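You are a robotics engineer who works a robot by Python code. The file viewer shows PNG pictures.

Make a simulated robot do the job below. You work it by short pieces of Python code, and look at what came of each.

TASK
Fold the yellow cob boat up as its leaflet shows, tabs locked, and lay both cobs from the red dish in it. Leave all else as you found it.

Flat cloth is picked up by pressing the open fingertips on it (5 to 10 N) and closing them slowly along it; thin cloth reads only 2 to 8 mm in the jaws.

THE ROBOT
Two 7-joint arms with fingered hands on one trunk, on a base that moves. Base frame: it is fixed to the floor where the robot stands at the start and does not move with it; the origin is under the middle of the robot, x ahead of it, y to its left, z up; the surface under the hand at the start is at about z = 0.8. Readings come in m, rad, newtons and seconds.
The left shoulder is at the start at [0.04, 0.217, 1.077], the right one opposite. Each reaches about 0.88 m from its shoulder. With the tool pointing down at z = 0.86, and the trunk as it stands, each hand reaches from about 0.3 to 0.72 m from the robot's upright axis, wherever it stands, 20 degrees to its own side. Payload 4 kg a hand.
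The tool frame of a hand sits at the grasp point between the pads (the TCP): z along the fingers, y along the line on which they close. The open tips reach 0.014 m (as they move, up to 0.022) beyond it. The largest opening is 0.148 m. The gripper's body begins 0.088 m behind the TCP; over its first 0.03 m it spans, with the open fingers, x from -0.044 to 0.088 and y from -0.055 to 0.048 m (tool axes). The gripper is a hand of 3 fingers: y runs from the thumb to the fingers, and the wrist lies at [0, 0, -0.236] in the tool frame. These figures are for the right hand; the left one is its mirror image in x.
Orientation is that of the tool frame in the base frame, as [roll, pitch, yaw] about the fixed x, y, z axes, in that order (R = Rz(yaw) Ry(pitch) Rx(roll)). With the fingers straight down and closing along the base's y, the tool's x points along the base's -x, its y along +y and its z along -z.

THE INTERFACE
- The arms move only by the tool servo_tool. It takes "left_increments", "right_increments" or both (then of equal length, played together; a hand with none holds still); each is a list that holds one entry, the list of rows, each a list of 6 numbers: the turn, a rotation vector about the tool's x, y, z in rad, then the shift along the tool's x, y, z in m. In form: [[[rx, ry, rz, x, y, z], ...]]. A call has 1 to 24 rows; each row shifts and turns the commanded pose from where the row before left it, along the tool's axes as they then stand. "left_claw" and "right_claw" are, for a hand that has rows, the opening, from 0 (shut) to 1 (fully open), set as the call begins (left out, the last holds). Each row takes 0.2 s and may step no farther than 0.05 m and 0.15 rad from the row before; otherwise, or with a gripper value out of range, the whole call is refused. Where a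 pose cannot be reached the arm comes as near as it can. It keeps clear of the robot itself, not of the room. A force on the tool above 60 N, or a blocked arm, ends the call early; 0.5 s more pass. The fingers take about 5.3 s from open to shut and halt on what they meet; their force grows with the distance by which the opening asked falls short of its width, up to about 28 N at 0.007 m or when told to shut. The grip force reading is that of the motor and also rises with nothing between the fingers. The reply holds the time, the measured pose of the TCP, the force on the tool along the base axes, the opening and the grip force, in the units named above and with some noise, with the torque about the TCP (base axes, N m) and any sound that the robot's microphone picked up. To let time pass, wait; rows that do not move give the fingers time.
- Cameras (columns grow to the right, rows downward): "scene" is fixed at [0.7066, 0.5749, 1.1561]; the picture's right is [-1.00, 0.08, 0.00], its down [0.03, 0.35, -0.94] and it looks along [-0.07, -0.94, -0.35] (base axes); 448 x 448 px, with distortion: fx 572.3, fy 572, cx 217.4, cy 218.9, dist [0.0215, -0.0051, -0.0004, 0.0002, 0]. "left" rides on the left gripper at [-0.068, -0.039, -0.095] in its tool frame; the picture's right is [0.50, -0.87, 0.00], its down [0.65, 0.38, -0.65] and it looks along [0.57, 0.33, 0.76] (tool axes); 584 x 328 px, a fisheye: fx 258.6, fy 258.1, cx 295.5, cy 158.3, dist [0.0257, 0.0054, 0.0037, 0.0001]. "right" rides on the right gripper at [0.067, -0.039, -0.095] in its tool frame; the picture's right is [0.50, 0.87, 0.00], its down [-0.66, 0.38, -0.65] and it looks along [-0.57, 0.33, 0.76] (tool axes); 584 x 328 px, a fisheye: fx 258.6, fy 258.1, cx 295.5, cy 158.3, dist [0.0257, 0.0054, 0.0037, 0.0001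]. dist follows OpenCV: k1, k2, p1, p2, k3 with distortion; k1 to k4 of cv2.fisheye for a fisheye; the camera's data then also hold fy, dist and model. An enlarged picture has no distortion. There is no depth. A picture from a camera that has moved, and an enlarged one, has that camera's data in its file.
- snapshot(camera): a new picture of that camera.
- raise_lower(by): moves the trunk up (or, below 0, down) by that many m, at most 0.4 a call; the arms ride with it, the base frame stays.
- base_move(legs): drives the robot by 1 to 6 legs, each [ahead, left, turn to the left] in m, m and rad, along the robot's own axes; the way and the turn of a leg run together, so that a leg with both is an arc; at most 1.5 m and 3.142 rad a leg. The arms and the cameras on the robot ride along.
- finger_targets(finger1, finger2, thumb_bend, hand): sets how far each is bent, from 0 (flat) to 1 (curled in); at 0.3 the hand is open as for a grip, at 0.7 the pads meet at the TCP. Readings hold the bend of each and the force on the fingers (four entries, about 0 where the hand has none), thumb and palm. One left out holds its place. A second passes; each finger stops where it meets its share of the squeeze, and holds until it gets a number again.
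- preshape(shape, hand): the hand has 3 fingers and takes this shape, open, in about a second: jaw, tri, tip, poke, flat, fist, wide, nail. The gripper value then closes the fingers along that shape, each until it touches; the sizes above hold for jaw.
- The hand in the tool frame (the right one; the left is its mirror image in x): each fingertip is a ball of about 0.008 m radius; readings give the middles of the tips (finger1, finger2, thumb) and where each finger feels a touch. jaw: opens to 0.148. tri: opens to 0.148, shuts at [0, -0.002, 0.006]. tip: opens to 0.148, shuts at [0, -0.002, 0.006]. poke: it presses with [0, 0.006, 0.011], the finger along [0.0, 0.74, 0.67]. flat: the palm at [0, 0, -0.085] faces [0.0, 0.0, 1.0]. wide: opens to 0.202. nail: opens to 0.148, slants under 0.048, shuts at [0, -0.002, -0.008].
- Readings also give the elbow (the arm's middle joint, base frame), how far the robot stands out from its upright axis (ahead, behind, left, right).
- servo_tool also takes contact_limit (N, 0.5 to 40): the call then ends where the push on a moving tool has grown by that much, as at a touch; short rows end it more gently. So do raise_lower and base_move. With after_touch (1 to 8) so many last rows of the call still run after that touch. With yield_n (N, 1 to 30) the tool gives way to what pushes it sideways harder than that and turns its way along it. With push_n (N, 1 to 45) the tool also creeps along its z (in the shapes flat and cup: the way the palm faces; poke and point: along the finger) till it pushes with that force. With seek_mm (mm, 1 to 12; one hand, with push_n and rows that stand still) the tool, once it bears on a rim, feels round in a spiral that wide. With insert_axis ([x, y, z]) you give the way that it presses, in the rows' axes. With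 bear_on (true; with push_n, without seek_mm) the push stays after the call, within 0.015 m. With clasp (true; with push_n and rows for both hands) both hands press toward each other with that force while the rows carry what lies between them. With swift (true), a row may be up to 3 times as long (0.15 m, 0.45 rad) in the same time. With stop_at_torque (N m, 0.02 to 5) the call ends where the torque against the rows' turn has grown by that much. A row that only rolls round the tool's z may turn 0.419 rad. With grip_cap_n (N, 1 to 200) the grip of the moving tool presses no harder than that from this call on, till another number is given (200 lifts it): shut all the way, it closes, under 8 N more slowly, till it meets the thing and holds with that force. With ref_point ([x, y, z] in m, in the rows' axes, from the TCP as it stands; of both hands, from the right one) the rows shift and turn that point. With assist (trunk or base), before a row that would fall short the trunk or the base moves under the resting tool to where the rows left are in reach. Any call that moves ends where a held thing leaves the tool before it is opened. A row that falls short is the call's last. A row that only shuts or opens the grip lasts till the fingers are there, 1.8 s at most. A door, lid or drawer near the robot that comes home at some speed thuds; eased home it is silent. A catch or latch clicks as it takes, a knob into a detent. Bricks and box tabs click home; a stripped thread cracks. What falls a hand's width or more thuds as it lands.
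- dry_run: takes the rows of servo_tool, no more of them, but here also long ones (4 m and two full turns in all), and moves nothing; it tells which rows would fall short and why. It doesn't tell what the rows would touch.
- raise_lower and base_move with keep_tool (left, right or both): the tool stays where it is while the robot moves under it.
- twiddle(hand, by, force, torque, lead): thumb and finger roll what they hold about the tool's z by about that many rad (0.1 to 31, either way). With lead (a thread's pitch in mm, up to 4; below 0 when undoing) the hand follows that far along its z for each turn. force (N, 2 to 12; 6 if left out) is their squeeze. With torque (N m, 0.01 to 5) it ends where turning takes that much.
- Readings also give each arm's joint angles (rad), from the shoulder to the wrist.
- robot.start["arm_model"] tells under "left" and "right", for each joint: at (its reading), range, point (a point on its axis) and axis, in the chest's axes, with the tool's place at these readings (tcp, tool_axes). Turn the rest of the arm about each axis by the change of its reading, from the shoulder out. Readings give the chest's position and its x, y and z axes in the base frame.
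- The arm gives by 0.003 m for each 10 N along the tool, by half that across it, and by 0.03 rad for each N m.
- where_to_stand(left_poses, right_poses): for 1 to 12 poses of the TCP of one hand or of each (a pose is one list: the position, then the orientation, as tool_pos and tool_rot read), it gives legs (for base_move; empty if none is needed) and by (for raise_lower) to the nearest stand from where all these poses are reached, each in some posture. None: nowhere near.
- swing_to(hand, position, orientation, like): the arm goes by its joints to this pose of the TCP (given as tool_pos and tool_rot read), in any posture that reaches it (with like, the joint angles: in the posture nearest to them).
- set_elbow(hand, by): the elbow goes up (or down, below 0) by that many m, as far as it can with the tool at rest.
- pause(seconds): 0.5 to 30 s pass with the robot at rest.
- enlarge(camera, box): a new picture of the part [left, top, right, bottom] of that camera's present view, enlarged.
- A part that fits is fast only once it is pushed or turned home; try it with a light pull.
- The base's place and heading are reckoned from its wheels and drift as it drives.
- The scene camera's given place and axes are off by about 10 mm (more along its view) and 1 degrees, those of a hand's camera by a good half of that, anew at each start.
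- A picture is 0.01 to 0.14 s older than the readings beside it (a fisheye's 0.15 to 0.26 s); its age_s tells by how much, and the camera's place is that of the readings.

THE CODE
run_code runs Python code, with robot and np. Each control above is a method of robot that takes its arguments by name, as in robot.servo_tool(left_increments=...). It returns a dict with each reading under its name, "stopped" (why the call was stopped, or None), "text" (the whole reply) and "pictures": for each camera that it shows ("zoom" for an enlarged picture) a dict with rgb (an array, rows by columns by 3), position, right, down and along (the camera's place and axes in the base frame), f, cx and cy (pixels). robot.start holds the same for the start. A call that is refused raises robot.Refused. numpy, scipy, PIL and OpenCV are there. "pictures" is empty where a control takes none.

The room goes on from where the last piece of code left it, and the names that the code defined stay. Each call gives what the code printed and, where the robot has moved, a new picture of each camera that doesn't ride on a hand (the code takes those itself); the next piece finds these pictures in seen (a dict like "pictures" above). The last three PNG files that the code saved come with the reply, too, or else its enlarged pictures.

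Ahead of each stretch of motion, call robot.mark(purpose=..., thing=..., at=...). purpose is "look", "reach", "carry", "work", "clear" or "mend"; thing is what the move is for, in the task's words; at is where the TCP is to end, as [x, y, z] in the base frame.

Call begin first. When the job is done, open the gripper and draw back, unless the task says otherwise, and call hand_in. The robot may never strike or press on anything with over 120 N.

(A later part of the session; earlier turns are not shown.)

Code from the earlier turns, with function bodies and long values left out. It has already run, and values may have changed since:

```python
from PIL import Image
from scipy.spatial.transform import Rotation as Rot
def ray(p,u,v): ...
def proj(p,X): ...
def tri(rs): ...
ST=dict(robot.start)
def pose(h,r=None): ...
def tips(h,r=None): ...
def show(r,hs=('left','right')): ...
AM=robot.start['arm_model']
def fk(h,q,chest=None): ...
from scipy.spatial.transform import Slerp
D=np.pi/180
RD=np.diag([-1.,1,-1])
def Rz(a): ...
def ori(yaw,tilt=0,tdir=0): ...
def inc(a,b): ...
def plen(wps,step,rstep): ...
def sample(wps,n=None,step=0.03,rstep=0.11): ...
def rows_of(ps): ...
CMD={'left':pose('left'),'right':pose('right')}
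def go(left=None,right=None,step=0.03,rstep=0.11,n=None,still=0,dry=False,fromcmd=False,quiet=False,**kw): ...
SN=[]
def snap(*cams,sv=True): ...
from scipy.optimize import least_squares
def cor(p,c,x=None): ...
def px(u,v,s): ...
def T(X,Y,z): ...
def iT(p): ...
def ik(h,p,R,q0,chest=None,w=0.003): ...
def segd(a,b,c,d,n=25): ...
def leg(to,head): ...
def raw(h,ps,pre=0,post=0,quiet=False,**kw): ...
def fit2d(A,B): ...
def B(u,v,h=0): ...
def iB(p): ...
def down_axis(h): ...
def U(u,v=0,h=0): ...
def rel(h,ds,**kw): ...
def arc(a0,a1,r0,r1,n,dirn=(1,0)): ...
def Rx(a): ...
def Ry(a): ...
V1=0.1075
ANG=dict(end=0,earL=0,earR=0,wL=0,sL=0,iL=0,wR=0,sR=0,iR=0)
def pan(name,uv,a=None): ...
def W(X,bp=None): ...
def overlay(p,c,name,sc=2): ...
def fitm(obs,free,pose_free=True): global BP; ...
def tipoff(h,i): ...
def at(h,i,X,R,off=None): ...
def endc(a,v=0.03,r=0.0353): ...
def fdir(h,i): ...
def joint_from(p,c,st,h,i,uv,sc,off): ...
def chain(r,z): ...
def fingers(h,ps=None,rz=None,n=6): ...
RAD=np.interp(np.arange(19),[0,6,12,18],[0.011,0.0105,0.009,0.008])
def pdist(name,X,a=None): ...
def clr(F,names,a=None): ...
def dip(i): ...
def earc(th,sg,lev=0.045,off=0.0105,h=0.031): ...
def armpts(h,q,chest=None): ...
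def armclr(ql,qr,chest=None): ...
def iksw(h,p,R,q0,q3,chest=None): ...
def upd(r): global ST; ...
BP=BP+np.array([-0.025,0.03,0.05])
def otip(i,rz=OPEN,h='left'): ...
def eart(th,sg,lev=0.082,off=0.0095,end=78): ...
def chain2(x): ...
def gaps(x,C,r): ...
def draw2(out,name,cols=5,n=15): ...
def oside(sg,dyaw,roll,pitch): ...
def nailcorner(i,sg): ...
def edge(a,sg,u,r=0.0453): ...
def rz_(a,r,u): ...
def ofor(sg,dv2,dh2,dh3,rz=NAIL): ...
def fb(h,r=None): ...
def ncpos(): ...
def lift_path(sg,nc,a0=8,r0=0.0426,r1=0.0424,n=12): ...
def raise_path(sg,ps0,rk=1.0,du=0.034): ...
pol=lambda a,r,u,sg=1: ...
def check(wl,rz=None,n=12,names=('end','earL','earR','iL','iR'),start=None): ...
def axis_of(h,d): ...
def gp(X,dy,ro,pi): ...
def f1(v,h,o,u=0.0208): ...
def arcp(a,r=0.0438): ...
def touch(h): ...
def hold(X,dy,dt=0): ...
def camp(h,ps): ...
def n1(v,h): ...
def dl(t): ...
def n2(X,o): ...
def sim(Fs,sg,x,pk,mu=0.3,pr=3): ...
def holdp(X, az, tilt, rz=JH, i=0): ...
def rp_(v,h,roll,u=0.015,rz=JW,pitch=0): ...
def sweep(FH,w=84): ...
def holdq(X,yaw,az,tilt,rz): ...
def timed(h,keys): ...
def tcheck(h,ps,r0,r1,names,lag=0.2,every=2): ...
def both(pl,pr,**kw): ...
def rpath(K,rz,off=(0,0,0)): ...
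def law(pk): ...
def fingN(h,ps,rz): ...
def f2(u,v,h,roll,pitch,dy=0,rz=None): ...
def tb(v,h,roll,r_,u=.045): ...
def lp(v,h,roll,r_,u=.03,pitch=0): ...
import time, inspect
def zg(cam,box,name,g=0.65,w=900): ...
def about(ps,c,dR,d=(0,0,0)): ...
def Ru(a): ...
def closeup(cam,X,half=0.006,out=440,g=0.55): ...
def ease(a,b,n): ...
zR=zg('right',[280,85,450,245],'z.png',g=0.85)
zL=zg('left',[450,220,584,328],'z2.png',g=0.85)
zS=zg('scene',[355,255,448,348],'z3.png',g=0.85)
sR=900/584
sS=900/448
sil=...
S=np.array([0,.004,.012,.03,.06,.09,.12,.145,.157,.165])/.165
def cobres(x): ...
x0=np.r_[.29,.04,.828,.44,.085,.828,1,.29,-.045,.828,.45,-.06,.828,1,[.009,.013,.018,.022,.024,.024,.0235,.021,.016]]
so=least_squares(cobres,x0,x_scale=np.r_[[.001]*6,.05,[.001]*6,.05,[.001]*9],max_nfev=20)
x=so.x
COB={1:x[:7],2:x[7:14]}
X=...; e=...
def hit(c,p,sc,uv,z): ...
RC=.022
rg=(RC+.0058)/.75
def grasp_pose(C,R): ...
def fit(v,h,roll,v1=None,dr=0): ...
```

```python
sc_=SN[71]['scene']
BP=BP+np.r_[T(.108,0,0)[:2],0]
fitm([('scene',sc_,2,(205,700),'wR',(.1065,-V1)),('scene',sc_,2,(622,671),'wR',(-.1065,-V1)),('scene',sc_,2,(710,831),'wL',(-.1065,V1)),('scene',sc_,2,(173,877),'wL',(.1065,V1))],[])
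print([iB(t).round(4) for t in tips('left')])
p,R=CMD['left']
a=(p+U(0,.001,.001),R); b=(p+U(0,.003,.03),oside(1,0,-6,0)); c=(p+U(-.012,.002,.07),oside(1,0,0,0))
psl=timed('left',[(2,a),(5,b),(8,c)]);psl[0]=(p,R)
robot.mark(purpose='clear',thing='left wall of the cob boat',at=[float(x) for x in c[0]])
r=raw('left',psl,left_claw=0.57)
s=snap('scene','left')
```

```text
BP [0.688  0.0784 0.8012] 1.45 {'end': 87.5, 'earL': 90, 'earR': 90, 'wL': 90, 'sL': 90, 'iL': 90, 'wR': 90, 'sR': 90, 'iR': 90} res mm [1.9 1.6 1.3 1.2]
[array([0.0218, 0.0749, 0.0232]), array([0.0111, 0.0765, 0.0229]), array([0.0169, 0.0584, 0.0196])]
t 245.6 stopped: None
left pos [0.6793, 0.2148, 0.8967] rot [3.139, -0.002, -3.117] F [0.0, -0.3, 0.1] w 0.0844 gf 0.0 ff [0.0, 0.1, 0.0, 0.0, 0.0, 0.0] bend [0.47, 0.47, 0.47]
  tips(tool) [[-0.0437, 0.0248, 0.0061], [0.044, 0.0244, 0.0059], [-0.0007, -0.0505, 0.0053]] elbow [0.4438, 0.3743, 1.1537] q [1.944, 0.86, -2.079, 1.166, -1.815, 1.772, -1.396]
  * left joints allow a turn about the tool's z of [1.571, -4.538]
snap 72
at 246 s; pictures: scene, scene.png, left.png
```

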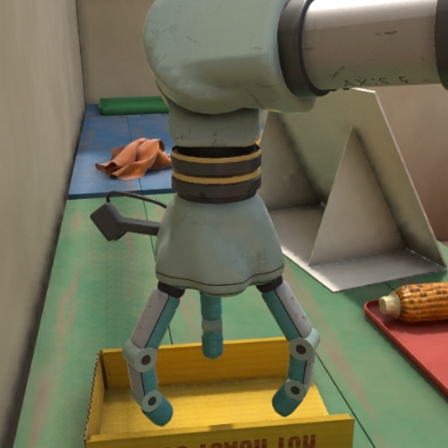

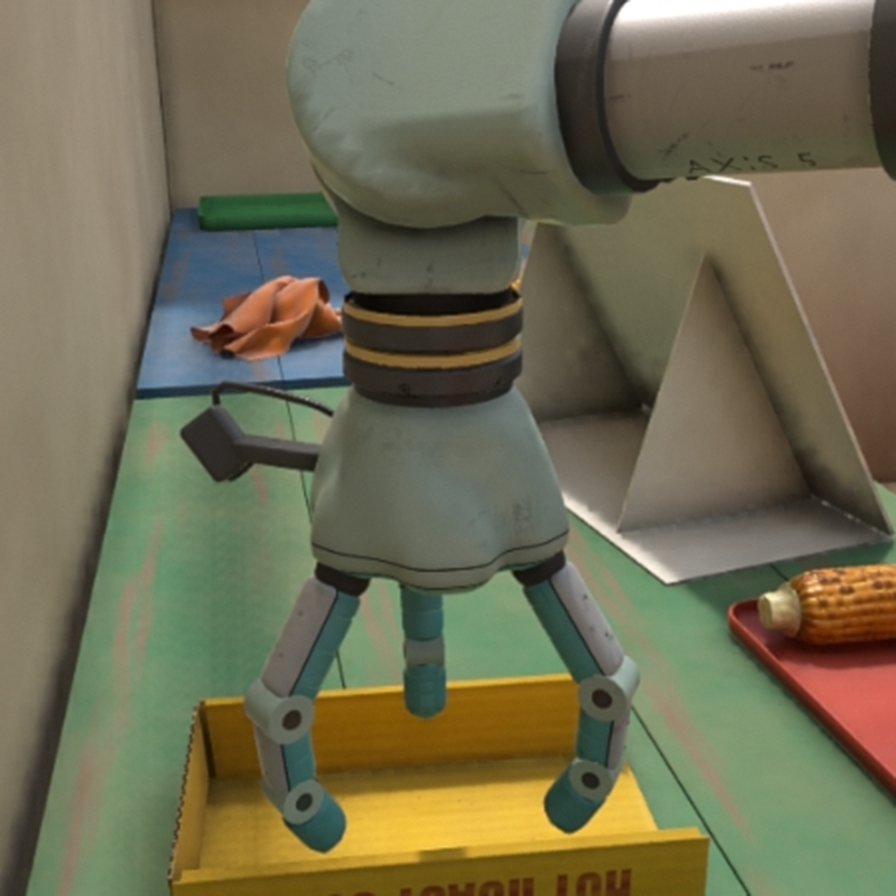

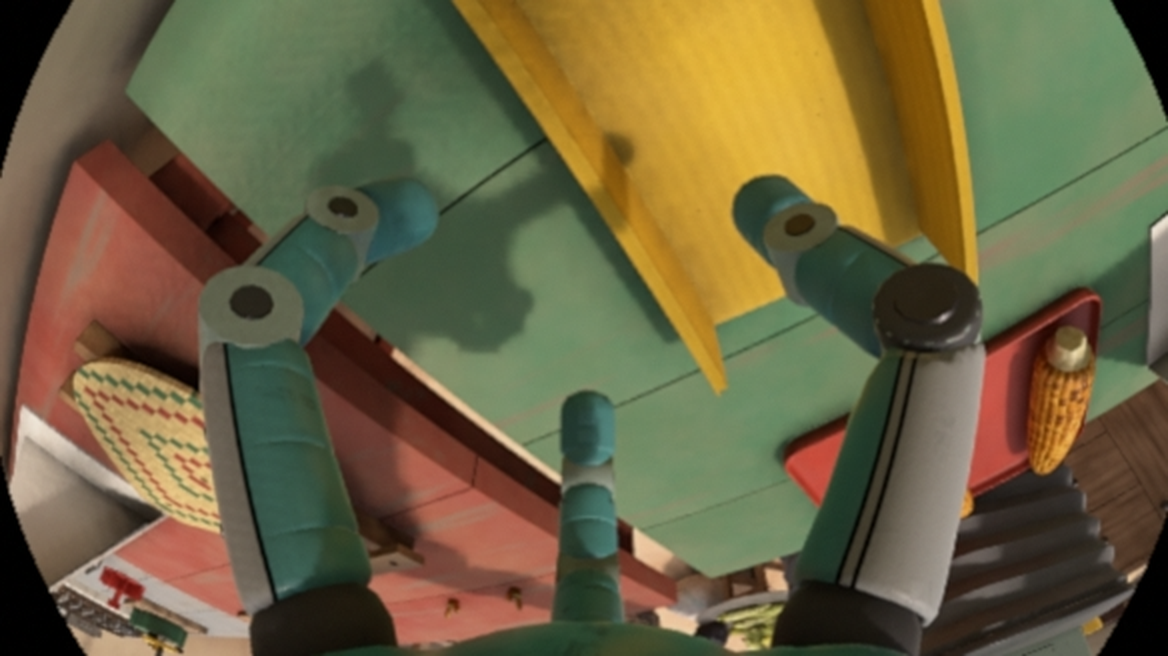

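```python
zc=zg('scene',[80,320,220,448],'z3.png',g=.8)
zd=zg('left',[300,70,420,205],'z2.png',g=.8)
ims=[closeup('scene',(.0394,-.0575,.001),.01),closeup('scene',(-.0394,-.0575,.001),.01),closeup('left',(-.0394,-.0575,.001),.01),closeup('left',(.0394,.0575,.001),.01),closeup('left',(-.0394,.0575,.001),.01),closeup('right',(-.0738,.0575,.001),.02)]
Image.fromarray(np.vstack([np.hstack([i[0] for i in ims[:3]]),np.hstack([i[0] for i in ims[3:]])])).save('cmp.png')
```

```text
scene cam in blank [0.044 0.436 0.352] px/mm 6.0
scene cam in blank [0.044 0.436 0.352] px/mm 5.9
left cam in blank [0.074 0.031 0.195] px/mm 7.3
left cam in blank [0.074 0.031 0.195] px/mm 10.4
left cam in blank [0.074 0.031 0.195] px/mm 9.9
right cam in blank [-0.539 -0.361  0.274] px/mm 3.2
at 246 s; pictures: z3.png, z2.png, cmp.png
```

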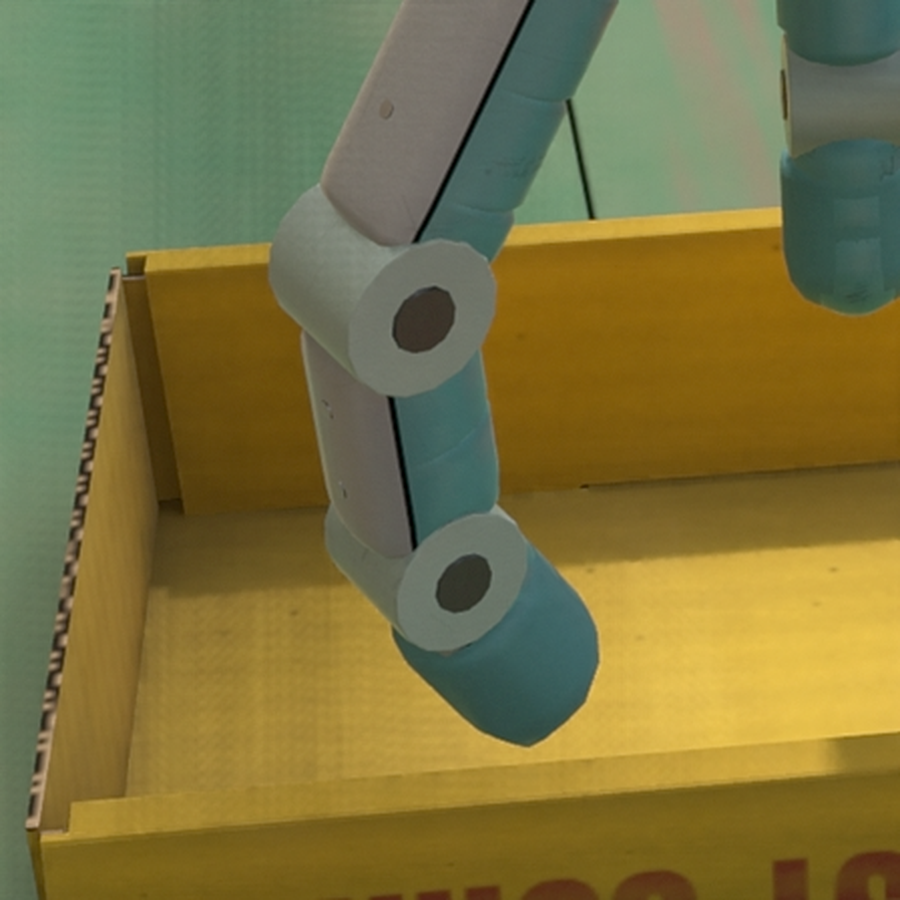

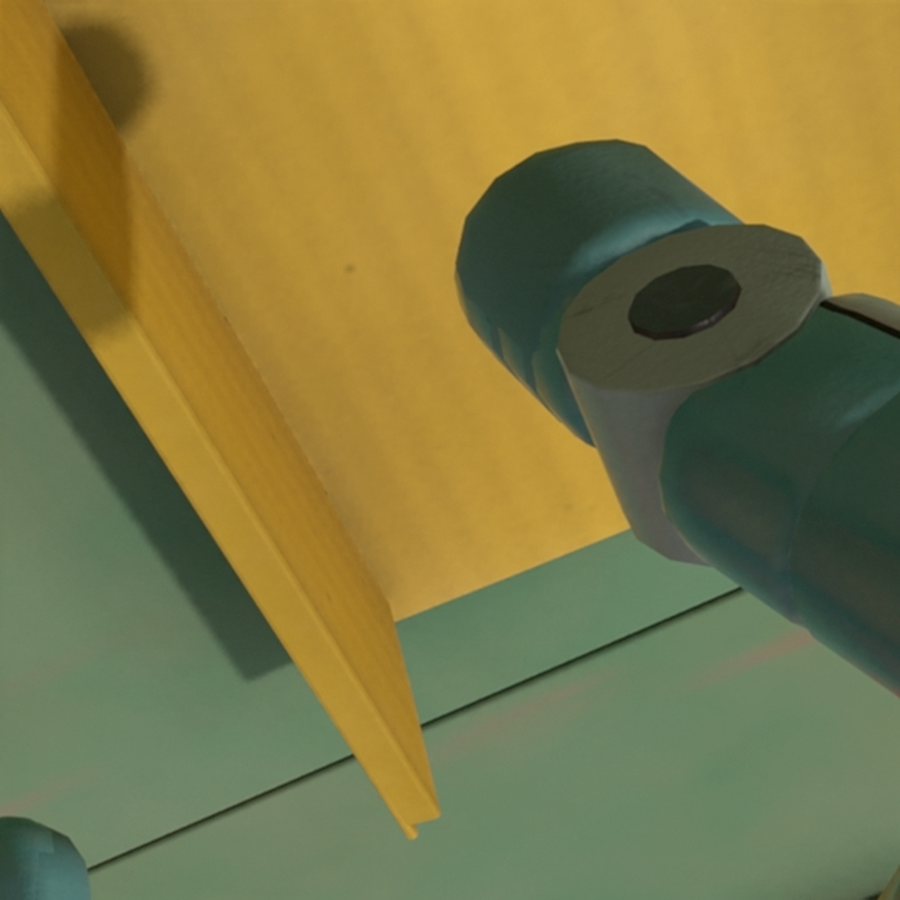

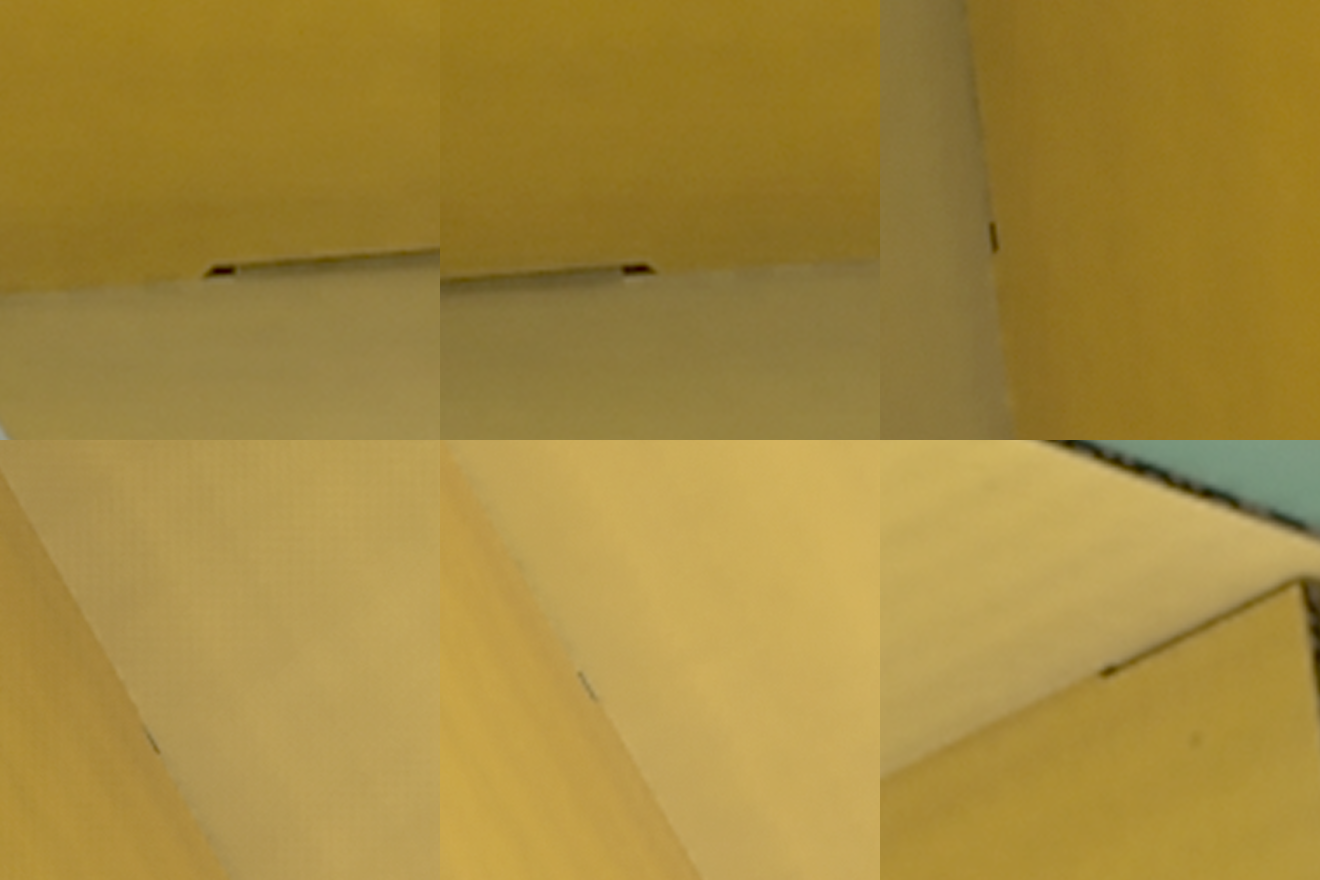

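```python
sc_=SN[72]['scene'];lf=SN[72]['left']
fitm([('scene',zc,900/448,(128,256),'wR',(.1065,-V1)),('scene',zc,900/448,(42,840),'wL',(.1065,V1)),('scene',sc_,2,(708,835),'wL',(-.1065,V1)),('scene',zc,900/448,(584,486),'iR',(.0394,-.1555)),('left',zd,900/584,(414,835),'wL',(-.1065,V1)),('left',zd,900/584,(388,603),'iL',(-.1005,.1555)),('left',lf,2,(922,230),'iR',(-.1005,-.1555)),('scene',zc,900/448,(116,270),'end',(.1495,-.0618)),('scene',zc,900/448,(33,828),'end',(.1495,.0618))],['wL','wR','end'])
def cobpose(tip,stem,s,lean=0,off=.011,dz=.005):
    tip=np.array(tip);d=np.array(stem)-tip;hd=np.arctan2(d[1],d[0])/D+5.5;C=T(*(tip+d/np.linalg.norm(d)*s),.824)
    R=ori(hd,lean,hd);return (C+R@np.array([0,off,-dz]),R)
g1=cobpose((.267,.034),(.445,.095),.105)
pre1=(g1[0]+[0,0,.065],g1[1])
p,R=CMD['left']
path=ease((p,R),pre1,14)
path=[(q+[0,0,.02*np.sin(np.pi*i/14)],Rq) for i,(q,Rq) in enumerate(path)]
print(iT(g1[0]))
print(robot.dry_run(left_increments=[rows_of(path+ease(pre1,g1,5)[1:])])['text'])
ql=np.array(ST['left_joint angles'])
for ps in path[::2]+[g1]:
    ql,e=iksw('left',*ps,ql,-1.9);print(ql.round(2),round(e,4),armclr(ql,ST['right_joint angles']))
print(AM['left']['range'])
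```

```text
BP [0.6885 0.0812 0.8012] 1.59 {'end': 87.5, 'earL': 90, 'earR': 90, 'wL': 91.0, 'sL': 90, 'iL': 90, 'wR': 90.2, 'sR': 90, 'iR': 90} res mm [0.3 0.6 1.1 1.  0.8 1.3 1.  0.4 0.3]
[0.3628 0.0784 0.829 ]
every row is in reach
left fingertips at the last pose, as now bent (base frame): [[0.383, 0.154, 0.823], [0.302, 0.117, 0.822], [0.374, 0.067, 0.822]]
[ 1.86  0.89 -1.9   1.18 -1.97  1.88 -1.43] 0.0 (0.329, 0.344)
[ 1.89  0.92 -1.9   1.27 -1.98  1.9  -1.35] 0.0 (0.329, 0.333)
[ 1.94  0.98 -1.9   1.51 -1.98  1.9  -1.12] 0.0 (0.329, 0.299)
[ 1.99  1.03 -1.9   1.8  -1.96  1.89 -0.79] 0.0 (0.329, 0.255)
[ 2.03  1.02 -1.9   2.07 -1.92  1.84 -0.41] 0.0 (0.329, 0.22)
[ 2.06  0.97 -1.9   2.28 -1.86  1.76 -0.04] 0.0 (0.275, 0.205)
[ 2.06  0.89 -1.9   2.42 -1.82  1.67  0.25] 0.0 (0.239, 0.207)
[ 2.04  0.86 -1.9   2.46 -1.83  1.63  0.37] 0.0 (0.226, 0.207)
[ 1.81  0.86 -1.9   2.49 -2.07  1.63  0.44] 0.0 (0.225, 0.198)
[[-1.15192, 2.96706], [-0.40143, 2.56563], [-2.56563, 2.56563], [0.03491, 2.51327], [-2.86234, 2.86234], [-2.86234, 2.86234], [-3.00197, 3.00197]]
at 246 s; pictures: scene
```

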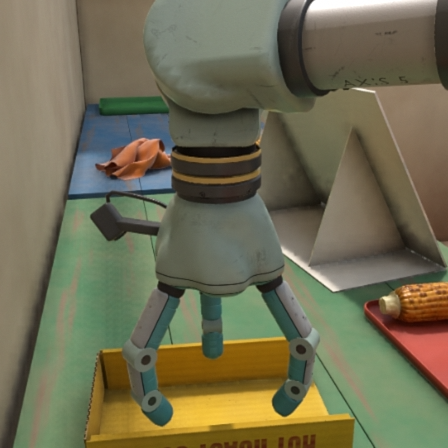

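```python
def cobpose(tip,stem,s,lean=0,roll=0,off=.011,dz=.005):
    tip=np.array(tip);d=np.array(stem)-tip;hd=np.arctan2(d[1],d[0])/D+5.5;C=T(*(tip+d/np.linalg.norm(d)*s),.824)
    R=Rz(hd*D)@Ry(-lean*D)@Rx(-roll*D)@RD;return (C+R@np.array([0,off,-dz]),R)
g1=cobpose((.267,.034),(.445,.095),.108,0,-5)
pre1=(g1[0]+T(.006,0,.06),g1[1])
p,R=CMD['left']
path=ease((p,R),pre1,13)
path=[(q+[0,0,.02*np.sin(np.pi*i/13)],Rq) for i,(q,Rq) in enumerate(path)]
robot.mark(purpose='reach',thing='first cob in the red dish',at=[float(x) for x in g1[0]])
r=raw('left',path)
print(iT(pre1[0]),iT(pose('left')[0]))
s=snap('scene','left','right')
```

```text
t 248.6 stopped: None
left pos [0.3605, 0.1139, 0.8895] rot [3.05, 0.002, -2.713] F [-0.1, 0.0, 0.0] w 0.0844 gf 0.1 ff [0.0, 0.0, 0.0, 0.1, 0.0, 0.0] bend [0.47, 0.47, 0.47]
  tips(tool) [[-0.0437, 0.0248, 0.0061], [0.044, 0.0244, 0.0059], [-0.0007, -0.0505, 0.0053]] elbow [0.4459, 0.3583, 1.1649] q [1.932, 0.829, -1.819, 2.377, -1.876, 1.782, 0.271]
  * left joints allow a turn about the tool's z of [3.316, -3.316]
[0.3718 0.079  0.8899] [0.3698 0.0788 0.8895]
snap 73
at 249 s; pictures: scene, scene.png, left.png, right.png
```

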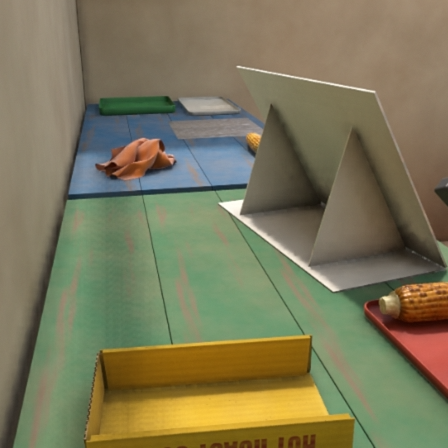

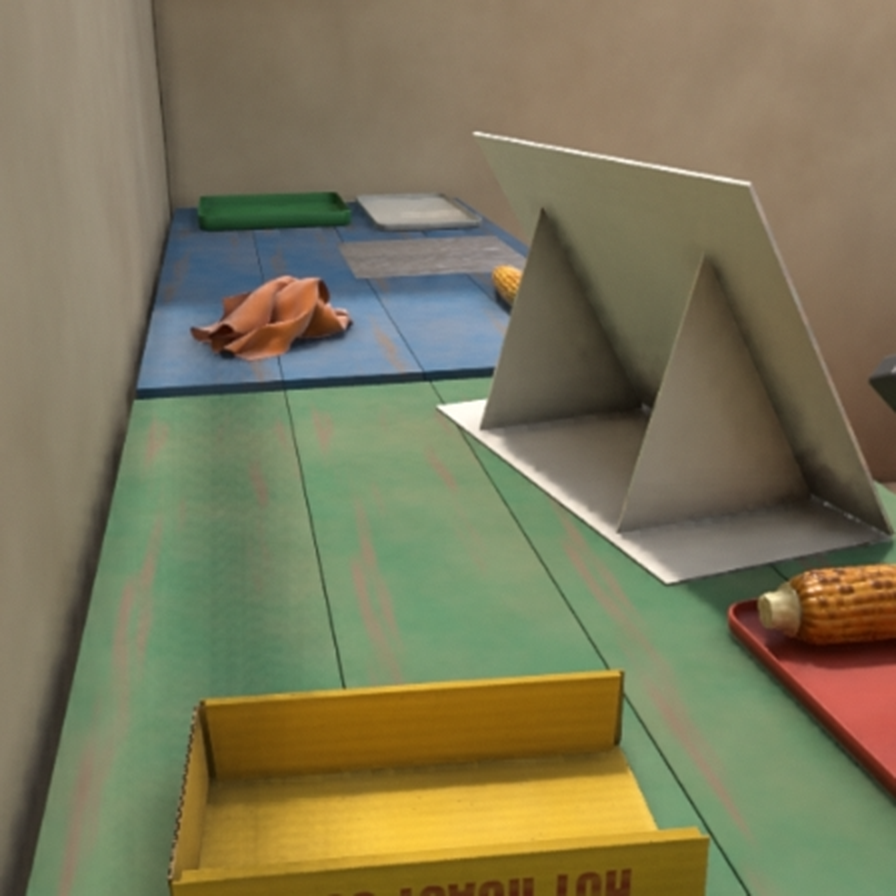

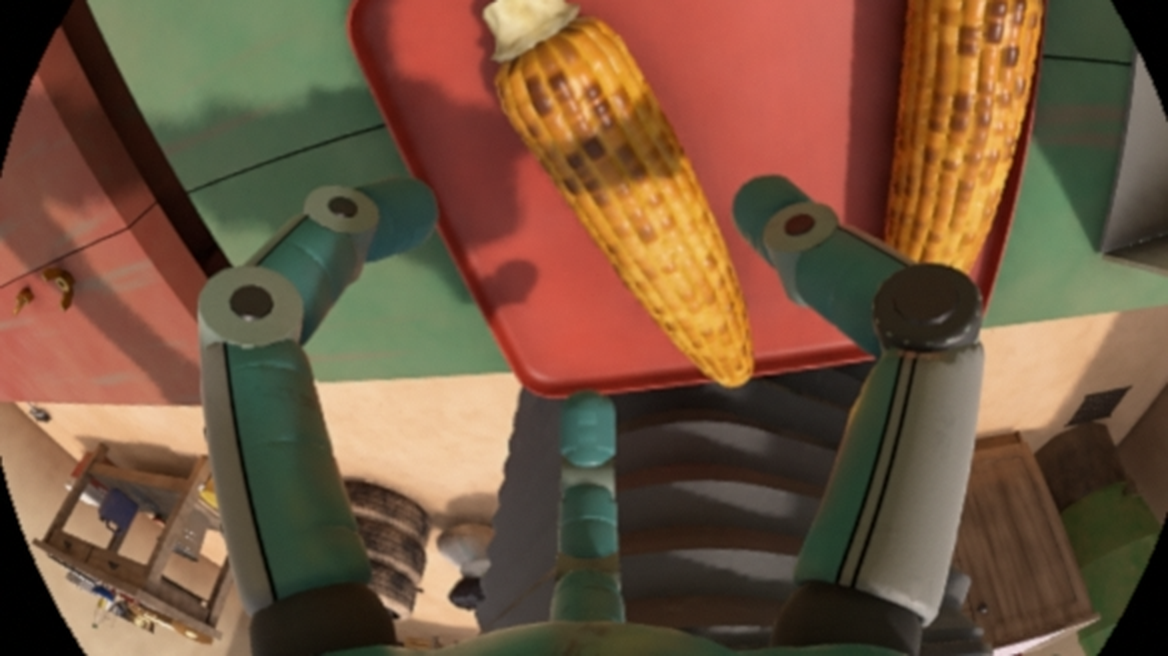

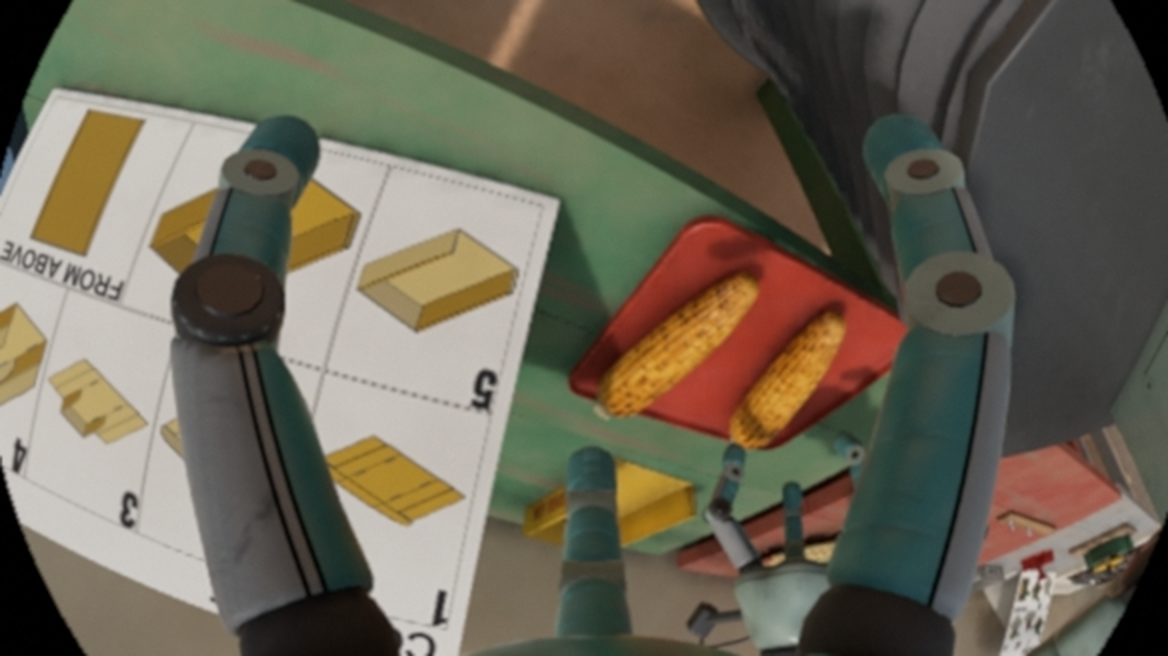

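```python
lf=SN[73]['left']
for a,b in [((498,80),(618,35)),((535,150),(655,95)),((575,212),(690,160)),((622,275),(718,225)),((670,335),(742,295)),((712,377),(753,360))]:
    A,Bq=hit('left',lf,2,a,.824),hit('left',lf,2,b,.824);m=(A+Bq)/2
    n=np.array([-np.sin(18.9*D),np.cos(18.9*D),0]);e=np.array([np.cos(18.9*D),np.sin(18.9*D),0])
    print(m.round(4),'s',round((m-[.267,.034,.824])@e,3),'lat',((A-[.267,.034,.824])@n).round(4),((Bq-[.267,.034,.824])@n).round(4))
print(hit('left',lf,2,(737,385),.824),hit('left',lf,2,(515,0),.824))
for a,b in [((906,5),(1040,5)),((897,120),(1028,120)),((887,230),(992,230))]:
    print(hit('left',lf,2,a,.824),hit('left',lf,2,b,.824))
print('dish left rim',[hit('left',lf,2,uv,.8135) for uv in [(352,45),(410,175),(512,370)]],'near',[hit('left',lf,2,uv,.8135) for uv in [(560,397),(680,387),(860,360)]])
```

```text
[0.4166 0.0821 0.824 ] s 0.157 lat 0.017 -0.023
[0.3929 0.0752 0.824 ] s 0.132 lat 0.0203 -0.024
[0.3676 0.0666 0.824 ] s 0.106 lat 0.0209 -0.0244
[0.3386 0.0564 0.824 ] s 0.075 lat 0.0191 -0.0232
[0.3038 0.0442 0.824 ] s 0.038 lat 0.0156 -0.0201
[0.2688 0.0327 0.824 ] s 0.001 lat 0.0088 -0.0124
[0.2566 0.0303 0.824 ] [0.4369 0.0902 0.824 ]
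[ 0.424  -0.0279  0.824 ] [ 0.4271 -0.08    0.824 ]
[ 0.3848 -0.0275  0.824 ] [ 0.3849 -0.0835  0.824 ]
[ 0.3397 -0.0295  0.824 ] [ 0.3365 -0.0796  0.824 ]
dish left rim [array([0.4369, 0.1536, 0.8135]), array([0.3817, 0.1507, 0.8135]), array([0.2678, 0.142 , 0.8135])] near [array([0.2441, 0.1221, 0.8135]), array([0.2459, 0.0583, 0.8135]), array([ 0.2541, -0.0353,  0.8135])]
at 249 s; pictures: none, as the robot has not moved
```

```python
g1=cobpose((.266,.0315),(.445,.093),.109,0,-5)
r=raw('left',ease(CMD['left'],g1,6),quiet=True); print(r['stopped'],fb('left'),r['left_finger forces'],iT(pose('left')[0]),iT(g1[0]))
if not r['stopped'] and max(r['left_finger forces'])<1:
    r=raw('left',[g1,g1],left_claw=0,grip_cap_n=18)
print([iT(t).round(4) for t in tips('left')])
s=snap('left','right')
```

```text
None [-1.1051 -0.1694  0.2   ] [0.1, 0.0, 0.0, 0.1, 0.0, 0.0] [0.364  0.0763 0.8301] [0.3657 0.0769 0.8299]
t 252.4 stopped: None
left pos [0.3551, 0.111, 0.8297] rot [3.05, 0.0, -2.713] F [0.1, -0.3, -0.3] w 0.0533 gf 18.2 ff [7.7, 13.1, 0.0, 0.0, 19.3, 0.0] bend [0.63, 0.61, 0.53]
  tips(tool) [[-0.0177, 0.0137, 0.0035], [0.0198, 0.0175, 0.0046], [-0.0007, -0.039, 0.0053]] elbow [0.4595, 0.346, 1.1241] q [1.787, 0.808, -1.88, 2.405, -2.03, 1.702, 0.372]
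  * left_mean force [0.03, 0.08, -0.1]
  * left_touch [[-0.0185, 0.0088, 0.0028], [0.0194, 0.0115, 0.0042], [-0.0009, -0.0343, 0.0055]]
  * right_mean force [-0.06, 0.03, 0.0]
  * left joints allow a turn about the tool's z of [3.491, -3.316]
[array([0.3763, 0.0954, 0.8275]), array([0.3396, 0.0869, 0.8267]), array([0.3773, 0.0404, 0.8209])]
snap 74
at 252 s; pictures: scene, left.png, right.png
```

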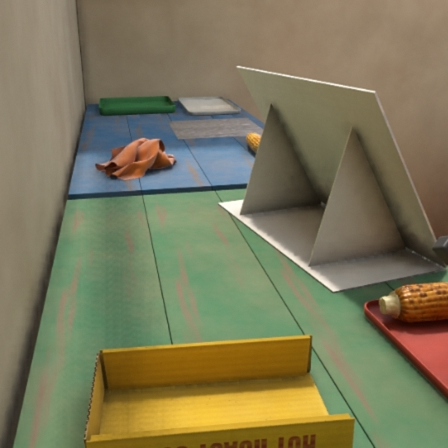

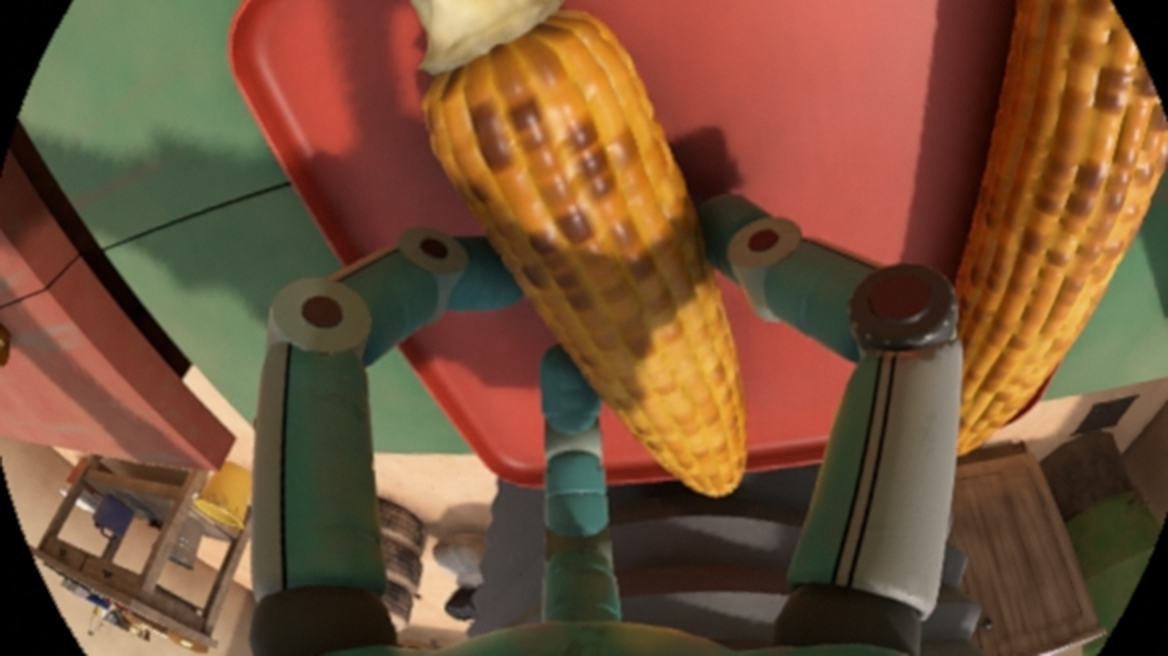

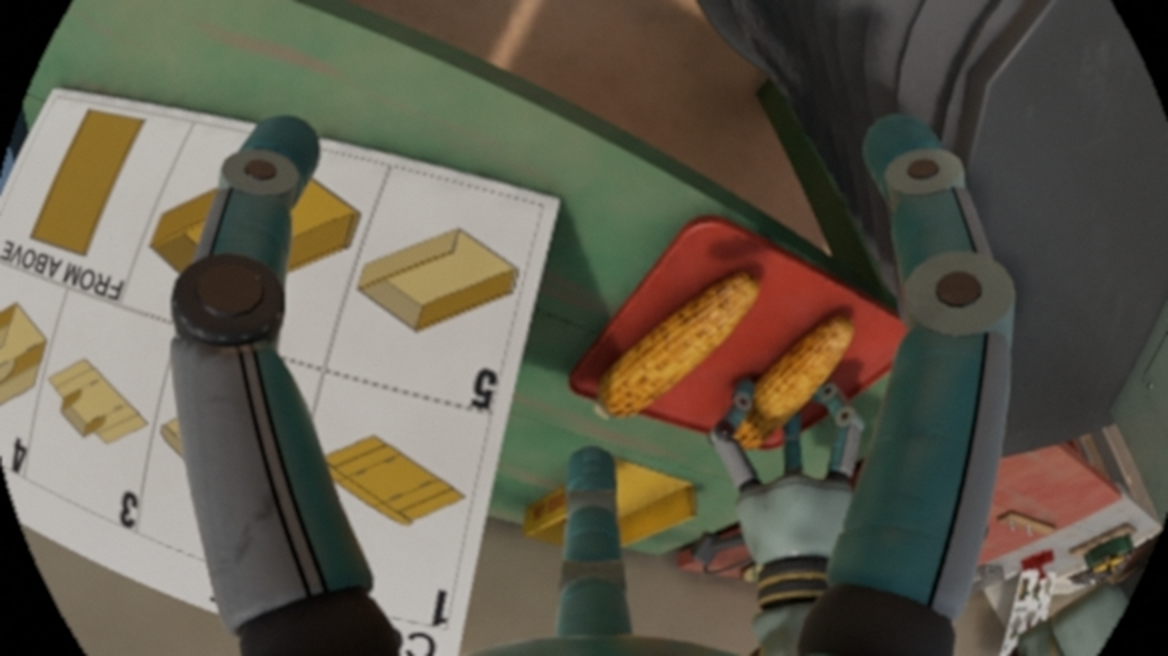

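```python
def cobaxis(cam,pic,pairs,z=.824):
    q=cor(pic,cam);M=[]
    for a,b in pairs:
        d=ray(q,*px(*a,2))+ray(q,*px(*b,2));M.append(q['position']+d*(z-q['position'][2])/d[2])
    M=np.array(M);c=M.mean(0);e=np.linalg.svd(M-c)[2][0];e*=np.sign(e[0]);return c,e,M
lf=SN[74]['left']
c,e,M=cobaxis('left',lf,[((430,140),(635,65)),((470,210),(668,135)),((520,288),(700,218)),((570,357),(728,310)),((625,425),(742,390)),((680,480),(747,460))])
print(iT(M).round(4),np.arctan2(e[1],e[0])/D-5.5, hit('right',SN[74]['right'],2,(846,323),.824),hit('left',lf,2,(720,492),.824))
p,R=pose('left');Cc=c+e*((p-c)@e)
Ct=R.T@(Cc-p);et=R.T@e;print(Ct,et)
Rc=Rz(np.arctan2(e[1],e[0])).T@R   # tool in cob frame
def place(u,v,h,yaw,roll,pitch=0):
    Rp=Rz(BP[2]+yaw*D)@Ry(pitch*D)@Rx(-roll*D)@Rc;return (W(np.array([u,v,h]))-Rp@Ct,Rp)
ANG.update(wL=90,wR=90,iL=88,iR=88)
for roll in (25,30,34):
  for v in (-.019,-.021,-.023):
    ps=place(.018,v,.0232,4,roll);F=fingers('left',ps);print(roll,v,clr(F,('iR','sR','base','iL','sL')),F[:,-1].round(3).tolist())
```

```text
[[0.4168 0.0783 0.824 ]
 [0.3993 0.0743 0.824 ]
 [0.3763 0.0691 0.824 ]
 [0.3479 0.0629 0.824 ]
 [0.3132 0.0555 0.824 ]
 [0.2722 0.0461 0.824 ]] 12.46427759575987 [0.2688 0.0427 0.824 ] [0.2539 0.0435 0.824 ]
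[ 0.0011 -0.0101  0.0048] [-0.9934 -0.1143 -0.0105]
25 -0.019 {'iR': [53.1, 47.2, 0.5], 'sR': [60.5, 55.0, 1.0], 'base': [8.3, 8.7, 24.4], 'iL': [10.8, 26.5, 92.8], 'sL': [11.2, 27.0, 92.8]} [[0.034, 0.005, 0.016], [-0.007, -0.001, 0.017], [0.024, -0.046, 0.032]]
25 -0.021 {'iR': [51.1, 45.2, -1.3], 'sR': [58.6, 53.2, -0.9], 'base': [8.3, 8.7, 24.4], 'iL': [12.6, 28.4, 94.1], 'sL': [13.0, 28.8, 94.1]} [[0.034, 0.003, 0.016], [-0.007, -0.003, 0.017], [0.024, -0.048, 0.032]]
25 -0.023 {'iR': [49.1, 43.2, -3.2], 'sR': [56.8, 51.4, -2.7], 'base': [8.3, 8.7, 24.4], 'iL': [14.4, 30.3, 95.5], 'sL': [14.9, 30.7, 95.5]} [[0.034, 0.001, 0.016], [-0.007, -0.005, 0.017], [0.024, -0.05, 0.032]]
30 -0.019 {'iR': [52.3, 46.5, 3.0], 'sR': [60.6, 55.1, 3.6], 'base': [6.4, 7.0, 26.7], 'iL': [6.9, 22.5, 86.5], 'sL': [7.5, 23.0, 86.4]} [[0.034, 0.004, 0.014], [-0.007, -0.002, 0.015], [0.024, -0.045, 0.035]]
30 -0.021 {'iR': [50.3, 44.6, 1.0], 'sR': [58.8, 53.4, 1.6], 'base': [6.4, 7.0, 26.7], 'iL': [8.8, 24.4, 87.8], 'sL': [9.4, 25.0, 87.7]} [[0.034, 0.002, 0.014], [-0.007, -0.004, 0.015], [0.024, -0.047, 0.035]]
30 -0.023 {'iR': [48.3, 42.6, -0.9], 'sR': [57.0, 51.6, -0.4], 'base': [6.4, 7.0, 26.7], 'iL': [10.8, 26.4, 89.0], 'sL': [11.4, 26.9, 89.0]} [[0.034, -0.0, 0.014], [-0.007, -0.006, 0.015], [0.024, -0.049, 0.035]]
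34 -0.019 {'iR': [51.6, 45.9, 4.7], 'sR': [60.7, 55.2, 5.5], 'base': [4.9, 5.7, 28.5], 'iL': [4.7, 19.4, 81.4], 'sL': [5.0, 19.7, 81.2]} [[0.034, 0.003, 0.013], [-0.007, -0.003, 0.014], [0.024, -0.044, 0.036]]
34 -0.021 {'iR': [49.6, 43.9, 2.8], 'sR': [58.9, 53.4, 3.5], 'base': [4.9, 5.7, 28.5], 'iL': [6.5, 21.2, 82.6], 'sL': [6.8, 21.6, 82.4]} [[0.034, 0.001, 0.013], [-0.007, -0.005, 0.014], [0.024, -0.046, 0.036]]
34 -0.023 {'iR': [47.6, 41.9, 0.8], 'sR': [57.1, 51.7, 1.5], 'base': [4.9, 5.7, 28.5], 'iL': [8.2, 23.0, 83.8], 'sL': [8.6, 23.4, 83.6]} [[0.034, -0.001, 0.013], [-0.007, -0.007, 0.014], [0.024, -0.048, 0.036]]
at 252 s; pictures: none, as the robot has not moved
```

```python
pl1=place(.013,-.0205,.0232,4,31)
hov=(pl1[0]+U(-.004,.002,.045),pl1[1])
def arc(a,b,n,up_a,up_b):
    s=(1-np.cos(np.linspace(0,np.pi,n+1)))/2; sl=Slerp([0,1],Rot.from_matrix([a[1],b[1]]))
    P=[a[0],a[0]+up_a,b[0]+up_b,b[0]]
    return [((1-t)**3*P[0]+3*(1-t)**2*t*P[1]+3*(1-t)*t*t*P[2]+t**3*P[3],sl(min(1,3*t*t-2*t**3)).as_matrix()) for t in s]
path=arc(CMD['left'],hov,20,np.array([0,0,.1]),T(-.06,0,.04))
print([iT(q).round(3).tolist() for q,_ in path[::2]],max(np.linalg.norm(x[3:]) for x in rows_of(path)))
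t=robot.dry_run(left_increments=[rows_of(path+[pl1])])['text'];print(t)
if t.startswith('every row'):
    robot.mark(purpose='carry',thing='first cob',at=[float(x) for x in pl1[0]])
    r=raw('left',path)
    print(iB(hov[0]),iB(pose('left')[0]),[iB(t).round(4) for t in tips('left')],fb('left'))
    s=snap('scene','left')
    z=zg('right',[250,210,370,300],'z.png',g=.85)
```

```text
[[0.366, 0.077, 0.83], [0.366, 0.077, 0.837], [0.373, 0.077, 0.855], [0.396, 0.076, 0.877], [0.443, 0.076, 0.895], [0.508, 0.075, 0.902], [0.578, 0.074, 0.9], [0.636, 0.074, 0.891], [0.674, 0.073, 0.88], [0.691, 0.073, 0.872], [0.696, 0.073, 0.869]] 0.03557781461710868
every row is in reach
left fingertips at the last pose, as now bent (base frame): [[0.704, 0.153, 0.815], [0.666, 0.147, 0.815], [0.697, 0.101, 0.836]]
t 256.8 stopped: None
left pos [0.685, 0.139, 0.8693] rot [-2.701, -0.057, -2.943] F [0.7, 0.6, -2.4] w 0.0527 gf 18.0 ff [9.1, 15.6, 0.0, 0.0, 23.0, 0.1] bend [0.63, 0.61, 0.52]
  tips(tool) [[-0.0182, 0.0129, 0.0047], [0.0215, 0.0141, 0.0045], [-0.0006, -0.0403, 0.0058]] elbow [0.4409, 0.401, 1.1001] q [1.688, 0.963, -1.747, 1.215, -1.564, 1.429, -1.126]
  * left_touch [[-0.0185, 0.0061, 0.0041], [0.0199, 0.0095, 0.004], [0.0007, -0.0367, 0.0056]]
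  * left joints allow a turn about the tool's z of [1.745, -4.014]
[ 0.0082 -0.0073  0.0681] [ 0.0073 -0.008   0.0681] [array([0.023 , 0.0045, 0.0573]), array([-0.0163, -0.0011,  0.0593]), array([ 0.0152, -0.0461,  0.08  ])] [ 0.7164  0.5803 -2.4   ]
snap 75
at 257 s; pictures: scene, scene.png, left.png, z.png
```

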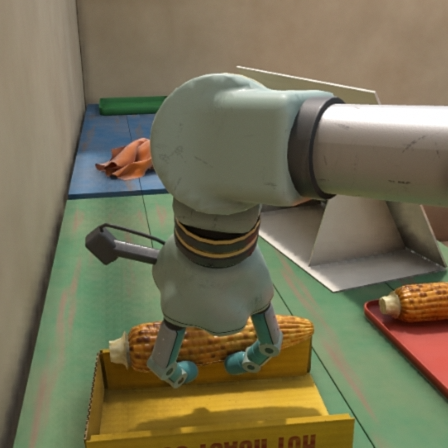

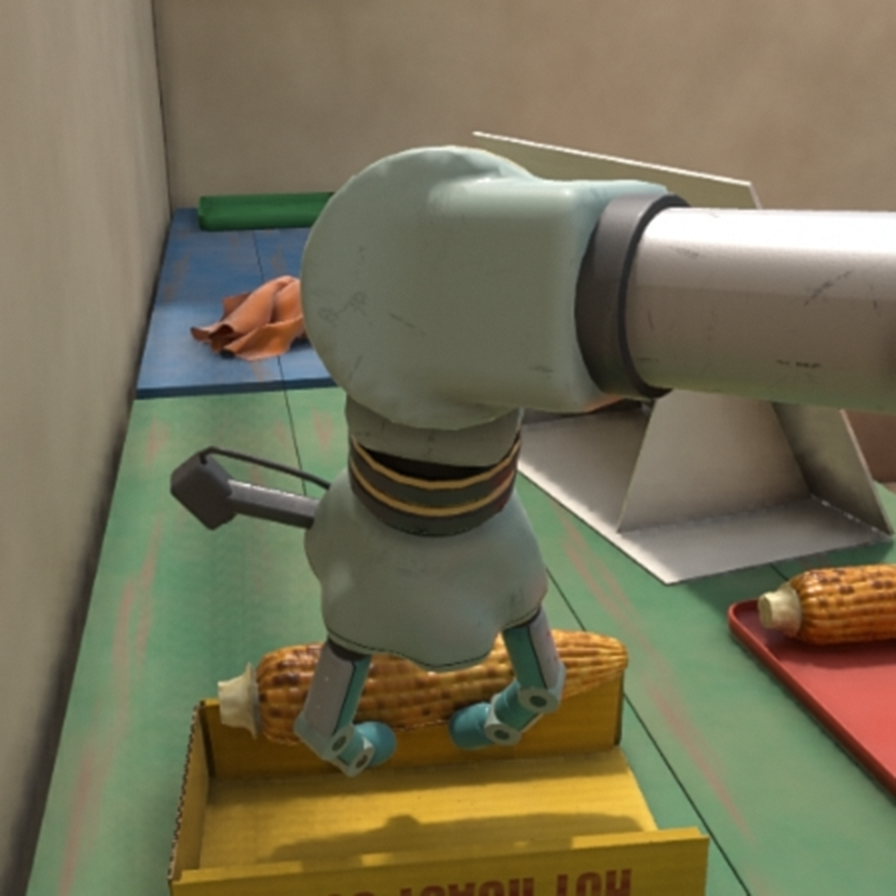

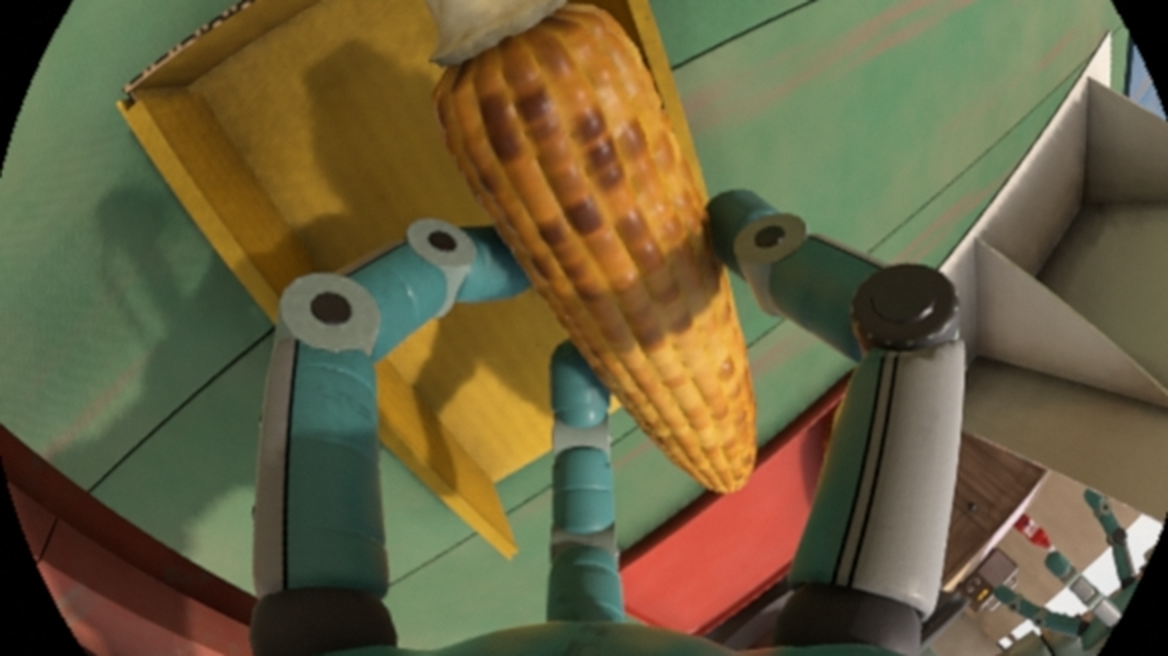

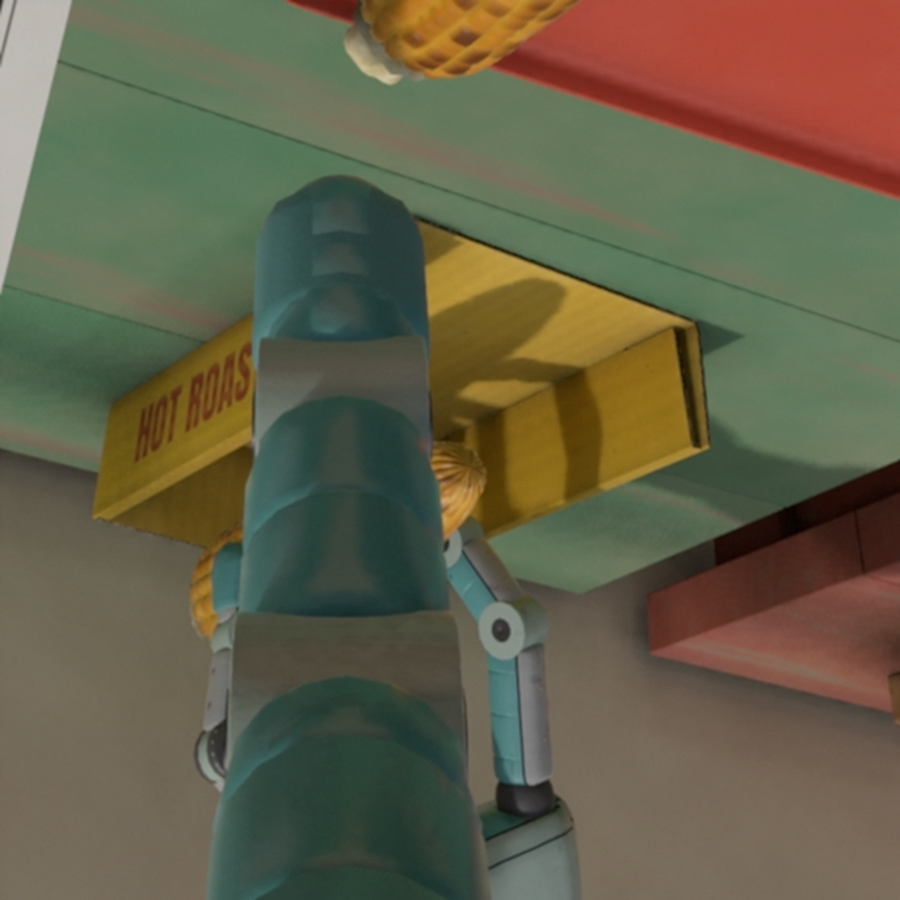

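```python
sc_=SN[75]['scene']
e1=iB(T(*hit('scene',sc_,2,(219,705),.8012+.068)));e2=iB(T(*hit('scene',sc_,2,(629,656),.8012+.068)))
X,er=tri([(cor(sc_,'scene')['position'],ray(cor(sc_,'scene'),*px(629,656,2))),(cor(z,'right')['position'],ray(cor(z,'right'),*px(470,468,900/584)))])
print(e1,e2,iB(X),er)
du=min(.004,.0985-e1[0]);print(du)
p,R=CMD['left'];a=(p+U(du,-.0005,-.038),R)
print(clr(fingers('left',(pose('left')[0]+U(du,-.0005,-.045),R)),('iR','sR','base','iL','sL')))
```

```text
[ 0.0931 -0.0198  0.068 ] [-0.1    -0.0374  0.068 ] [-0.0974 -0.0315  0.0725] [0.0010961966860915057, 0.001096196686091445]
0.004
{'iR': [50.9, 45.7, 1.8], 'sR': [60.0, 54.4, 2.3], 'base': [4.9, 6.8, 27.3], 'iL': [7.8, 22.5, 85.7], 'sL': [8.4, 23.0, 85.6]}
at 257 s; pictures: none, as the robot has not moved
```

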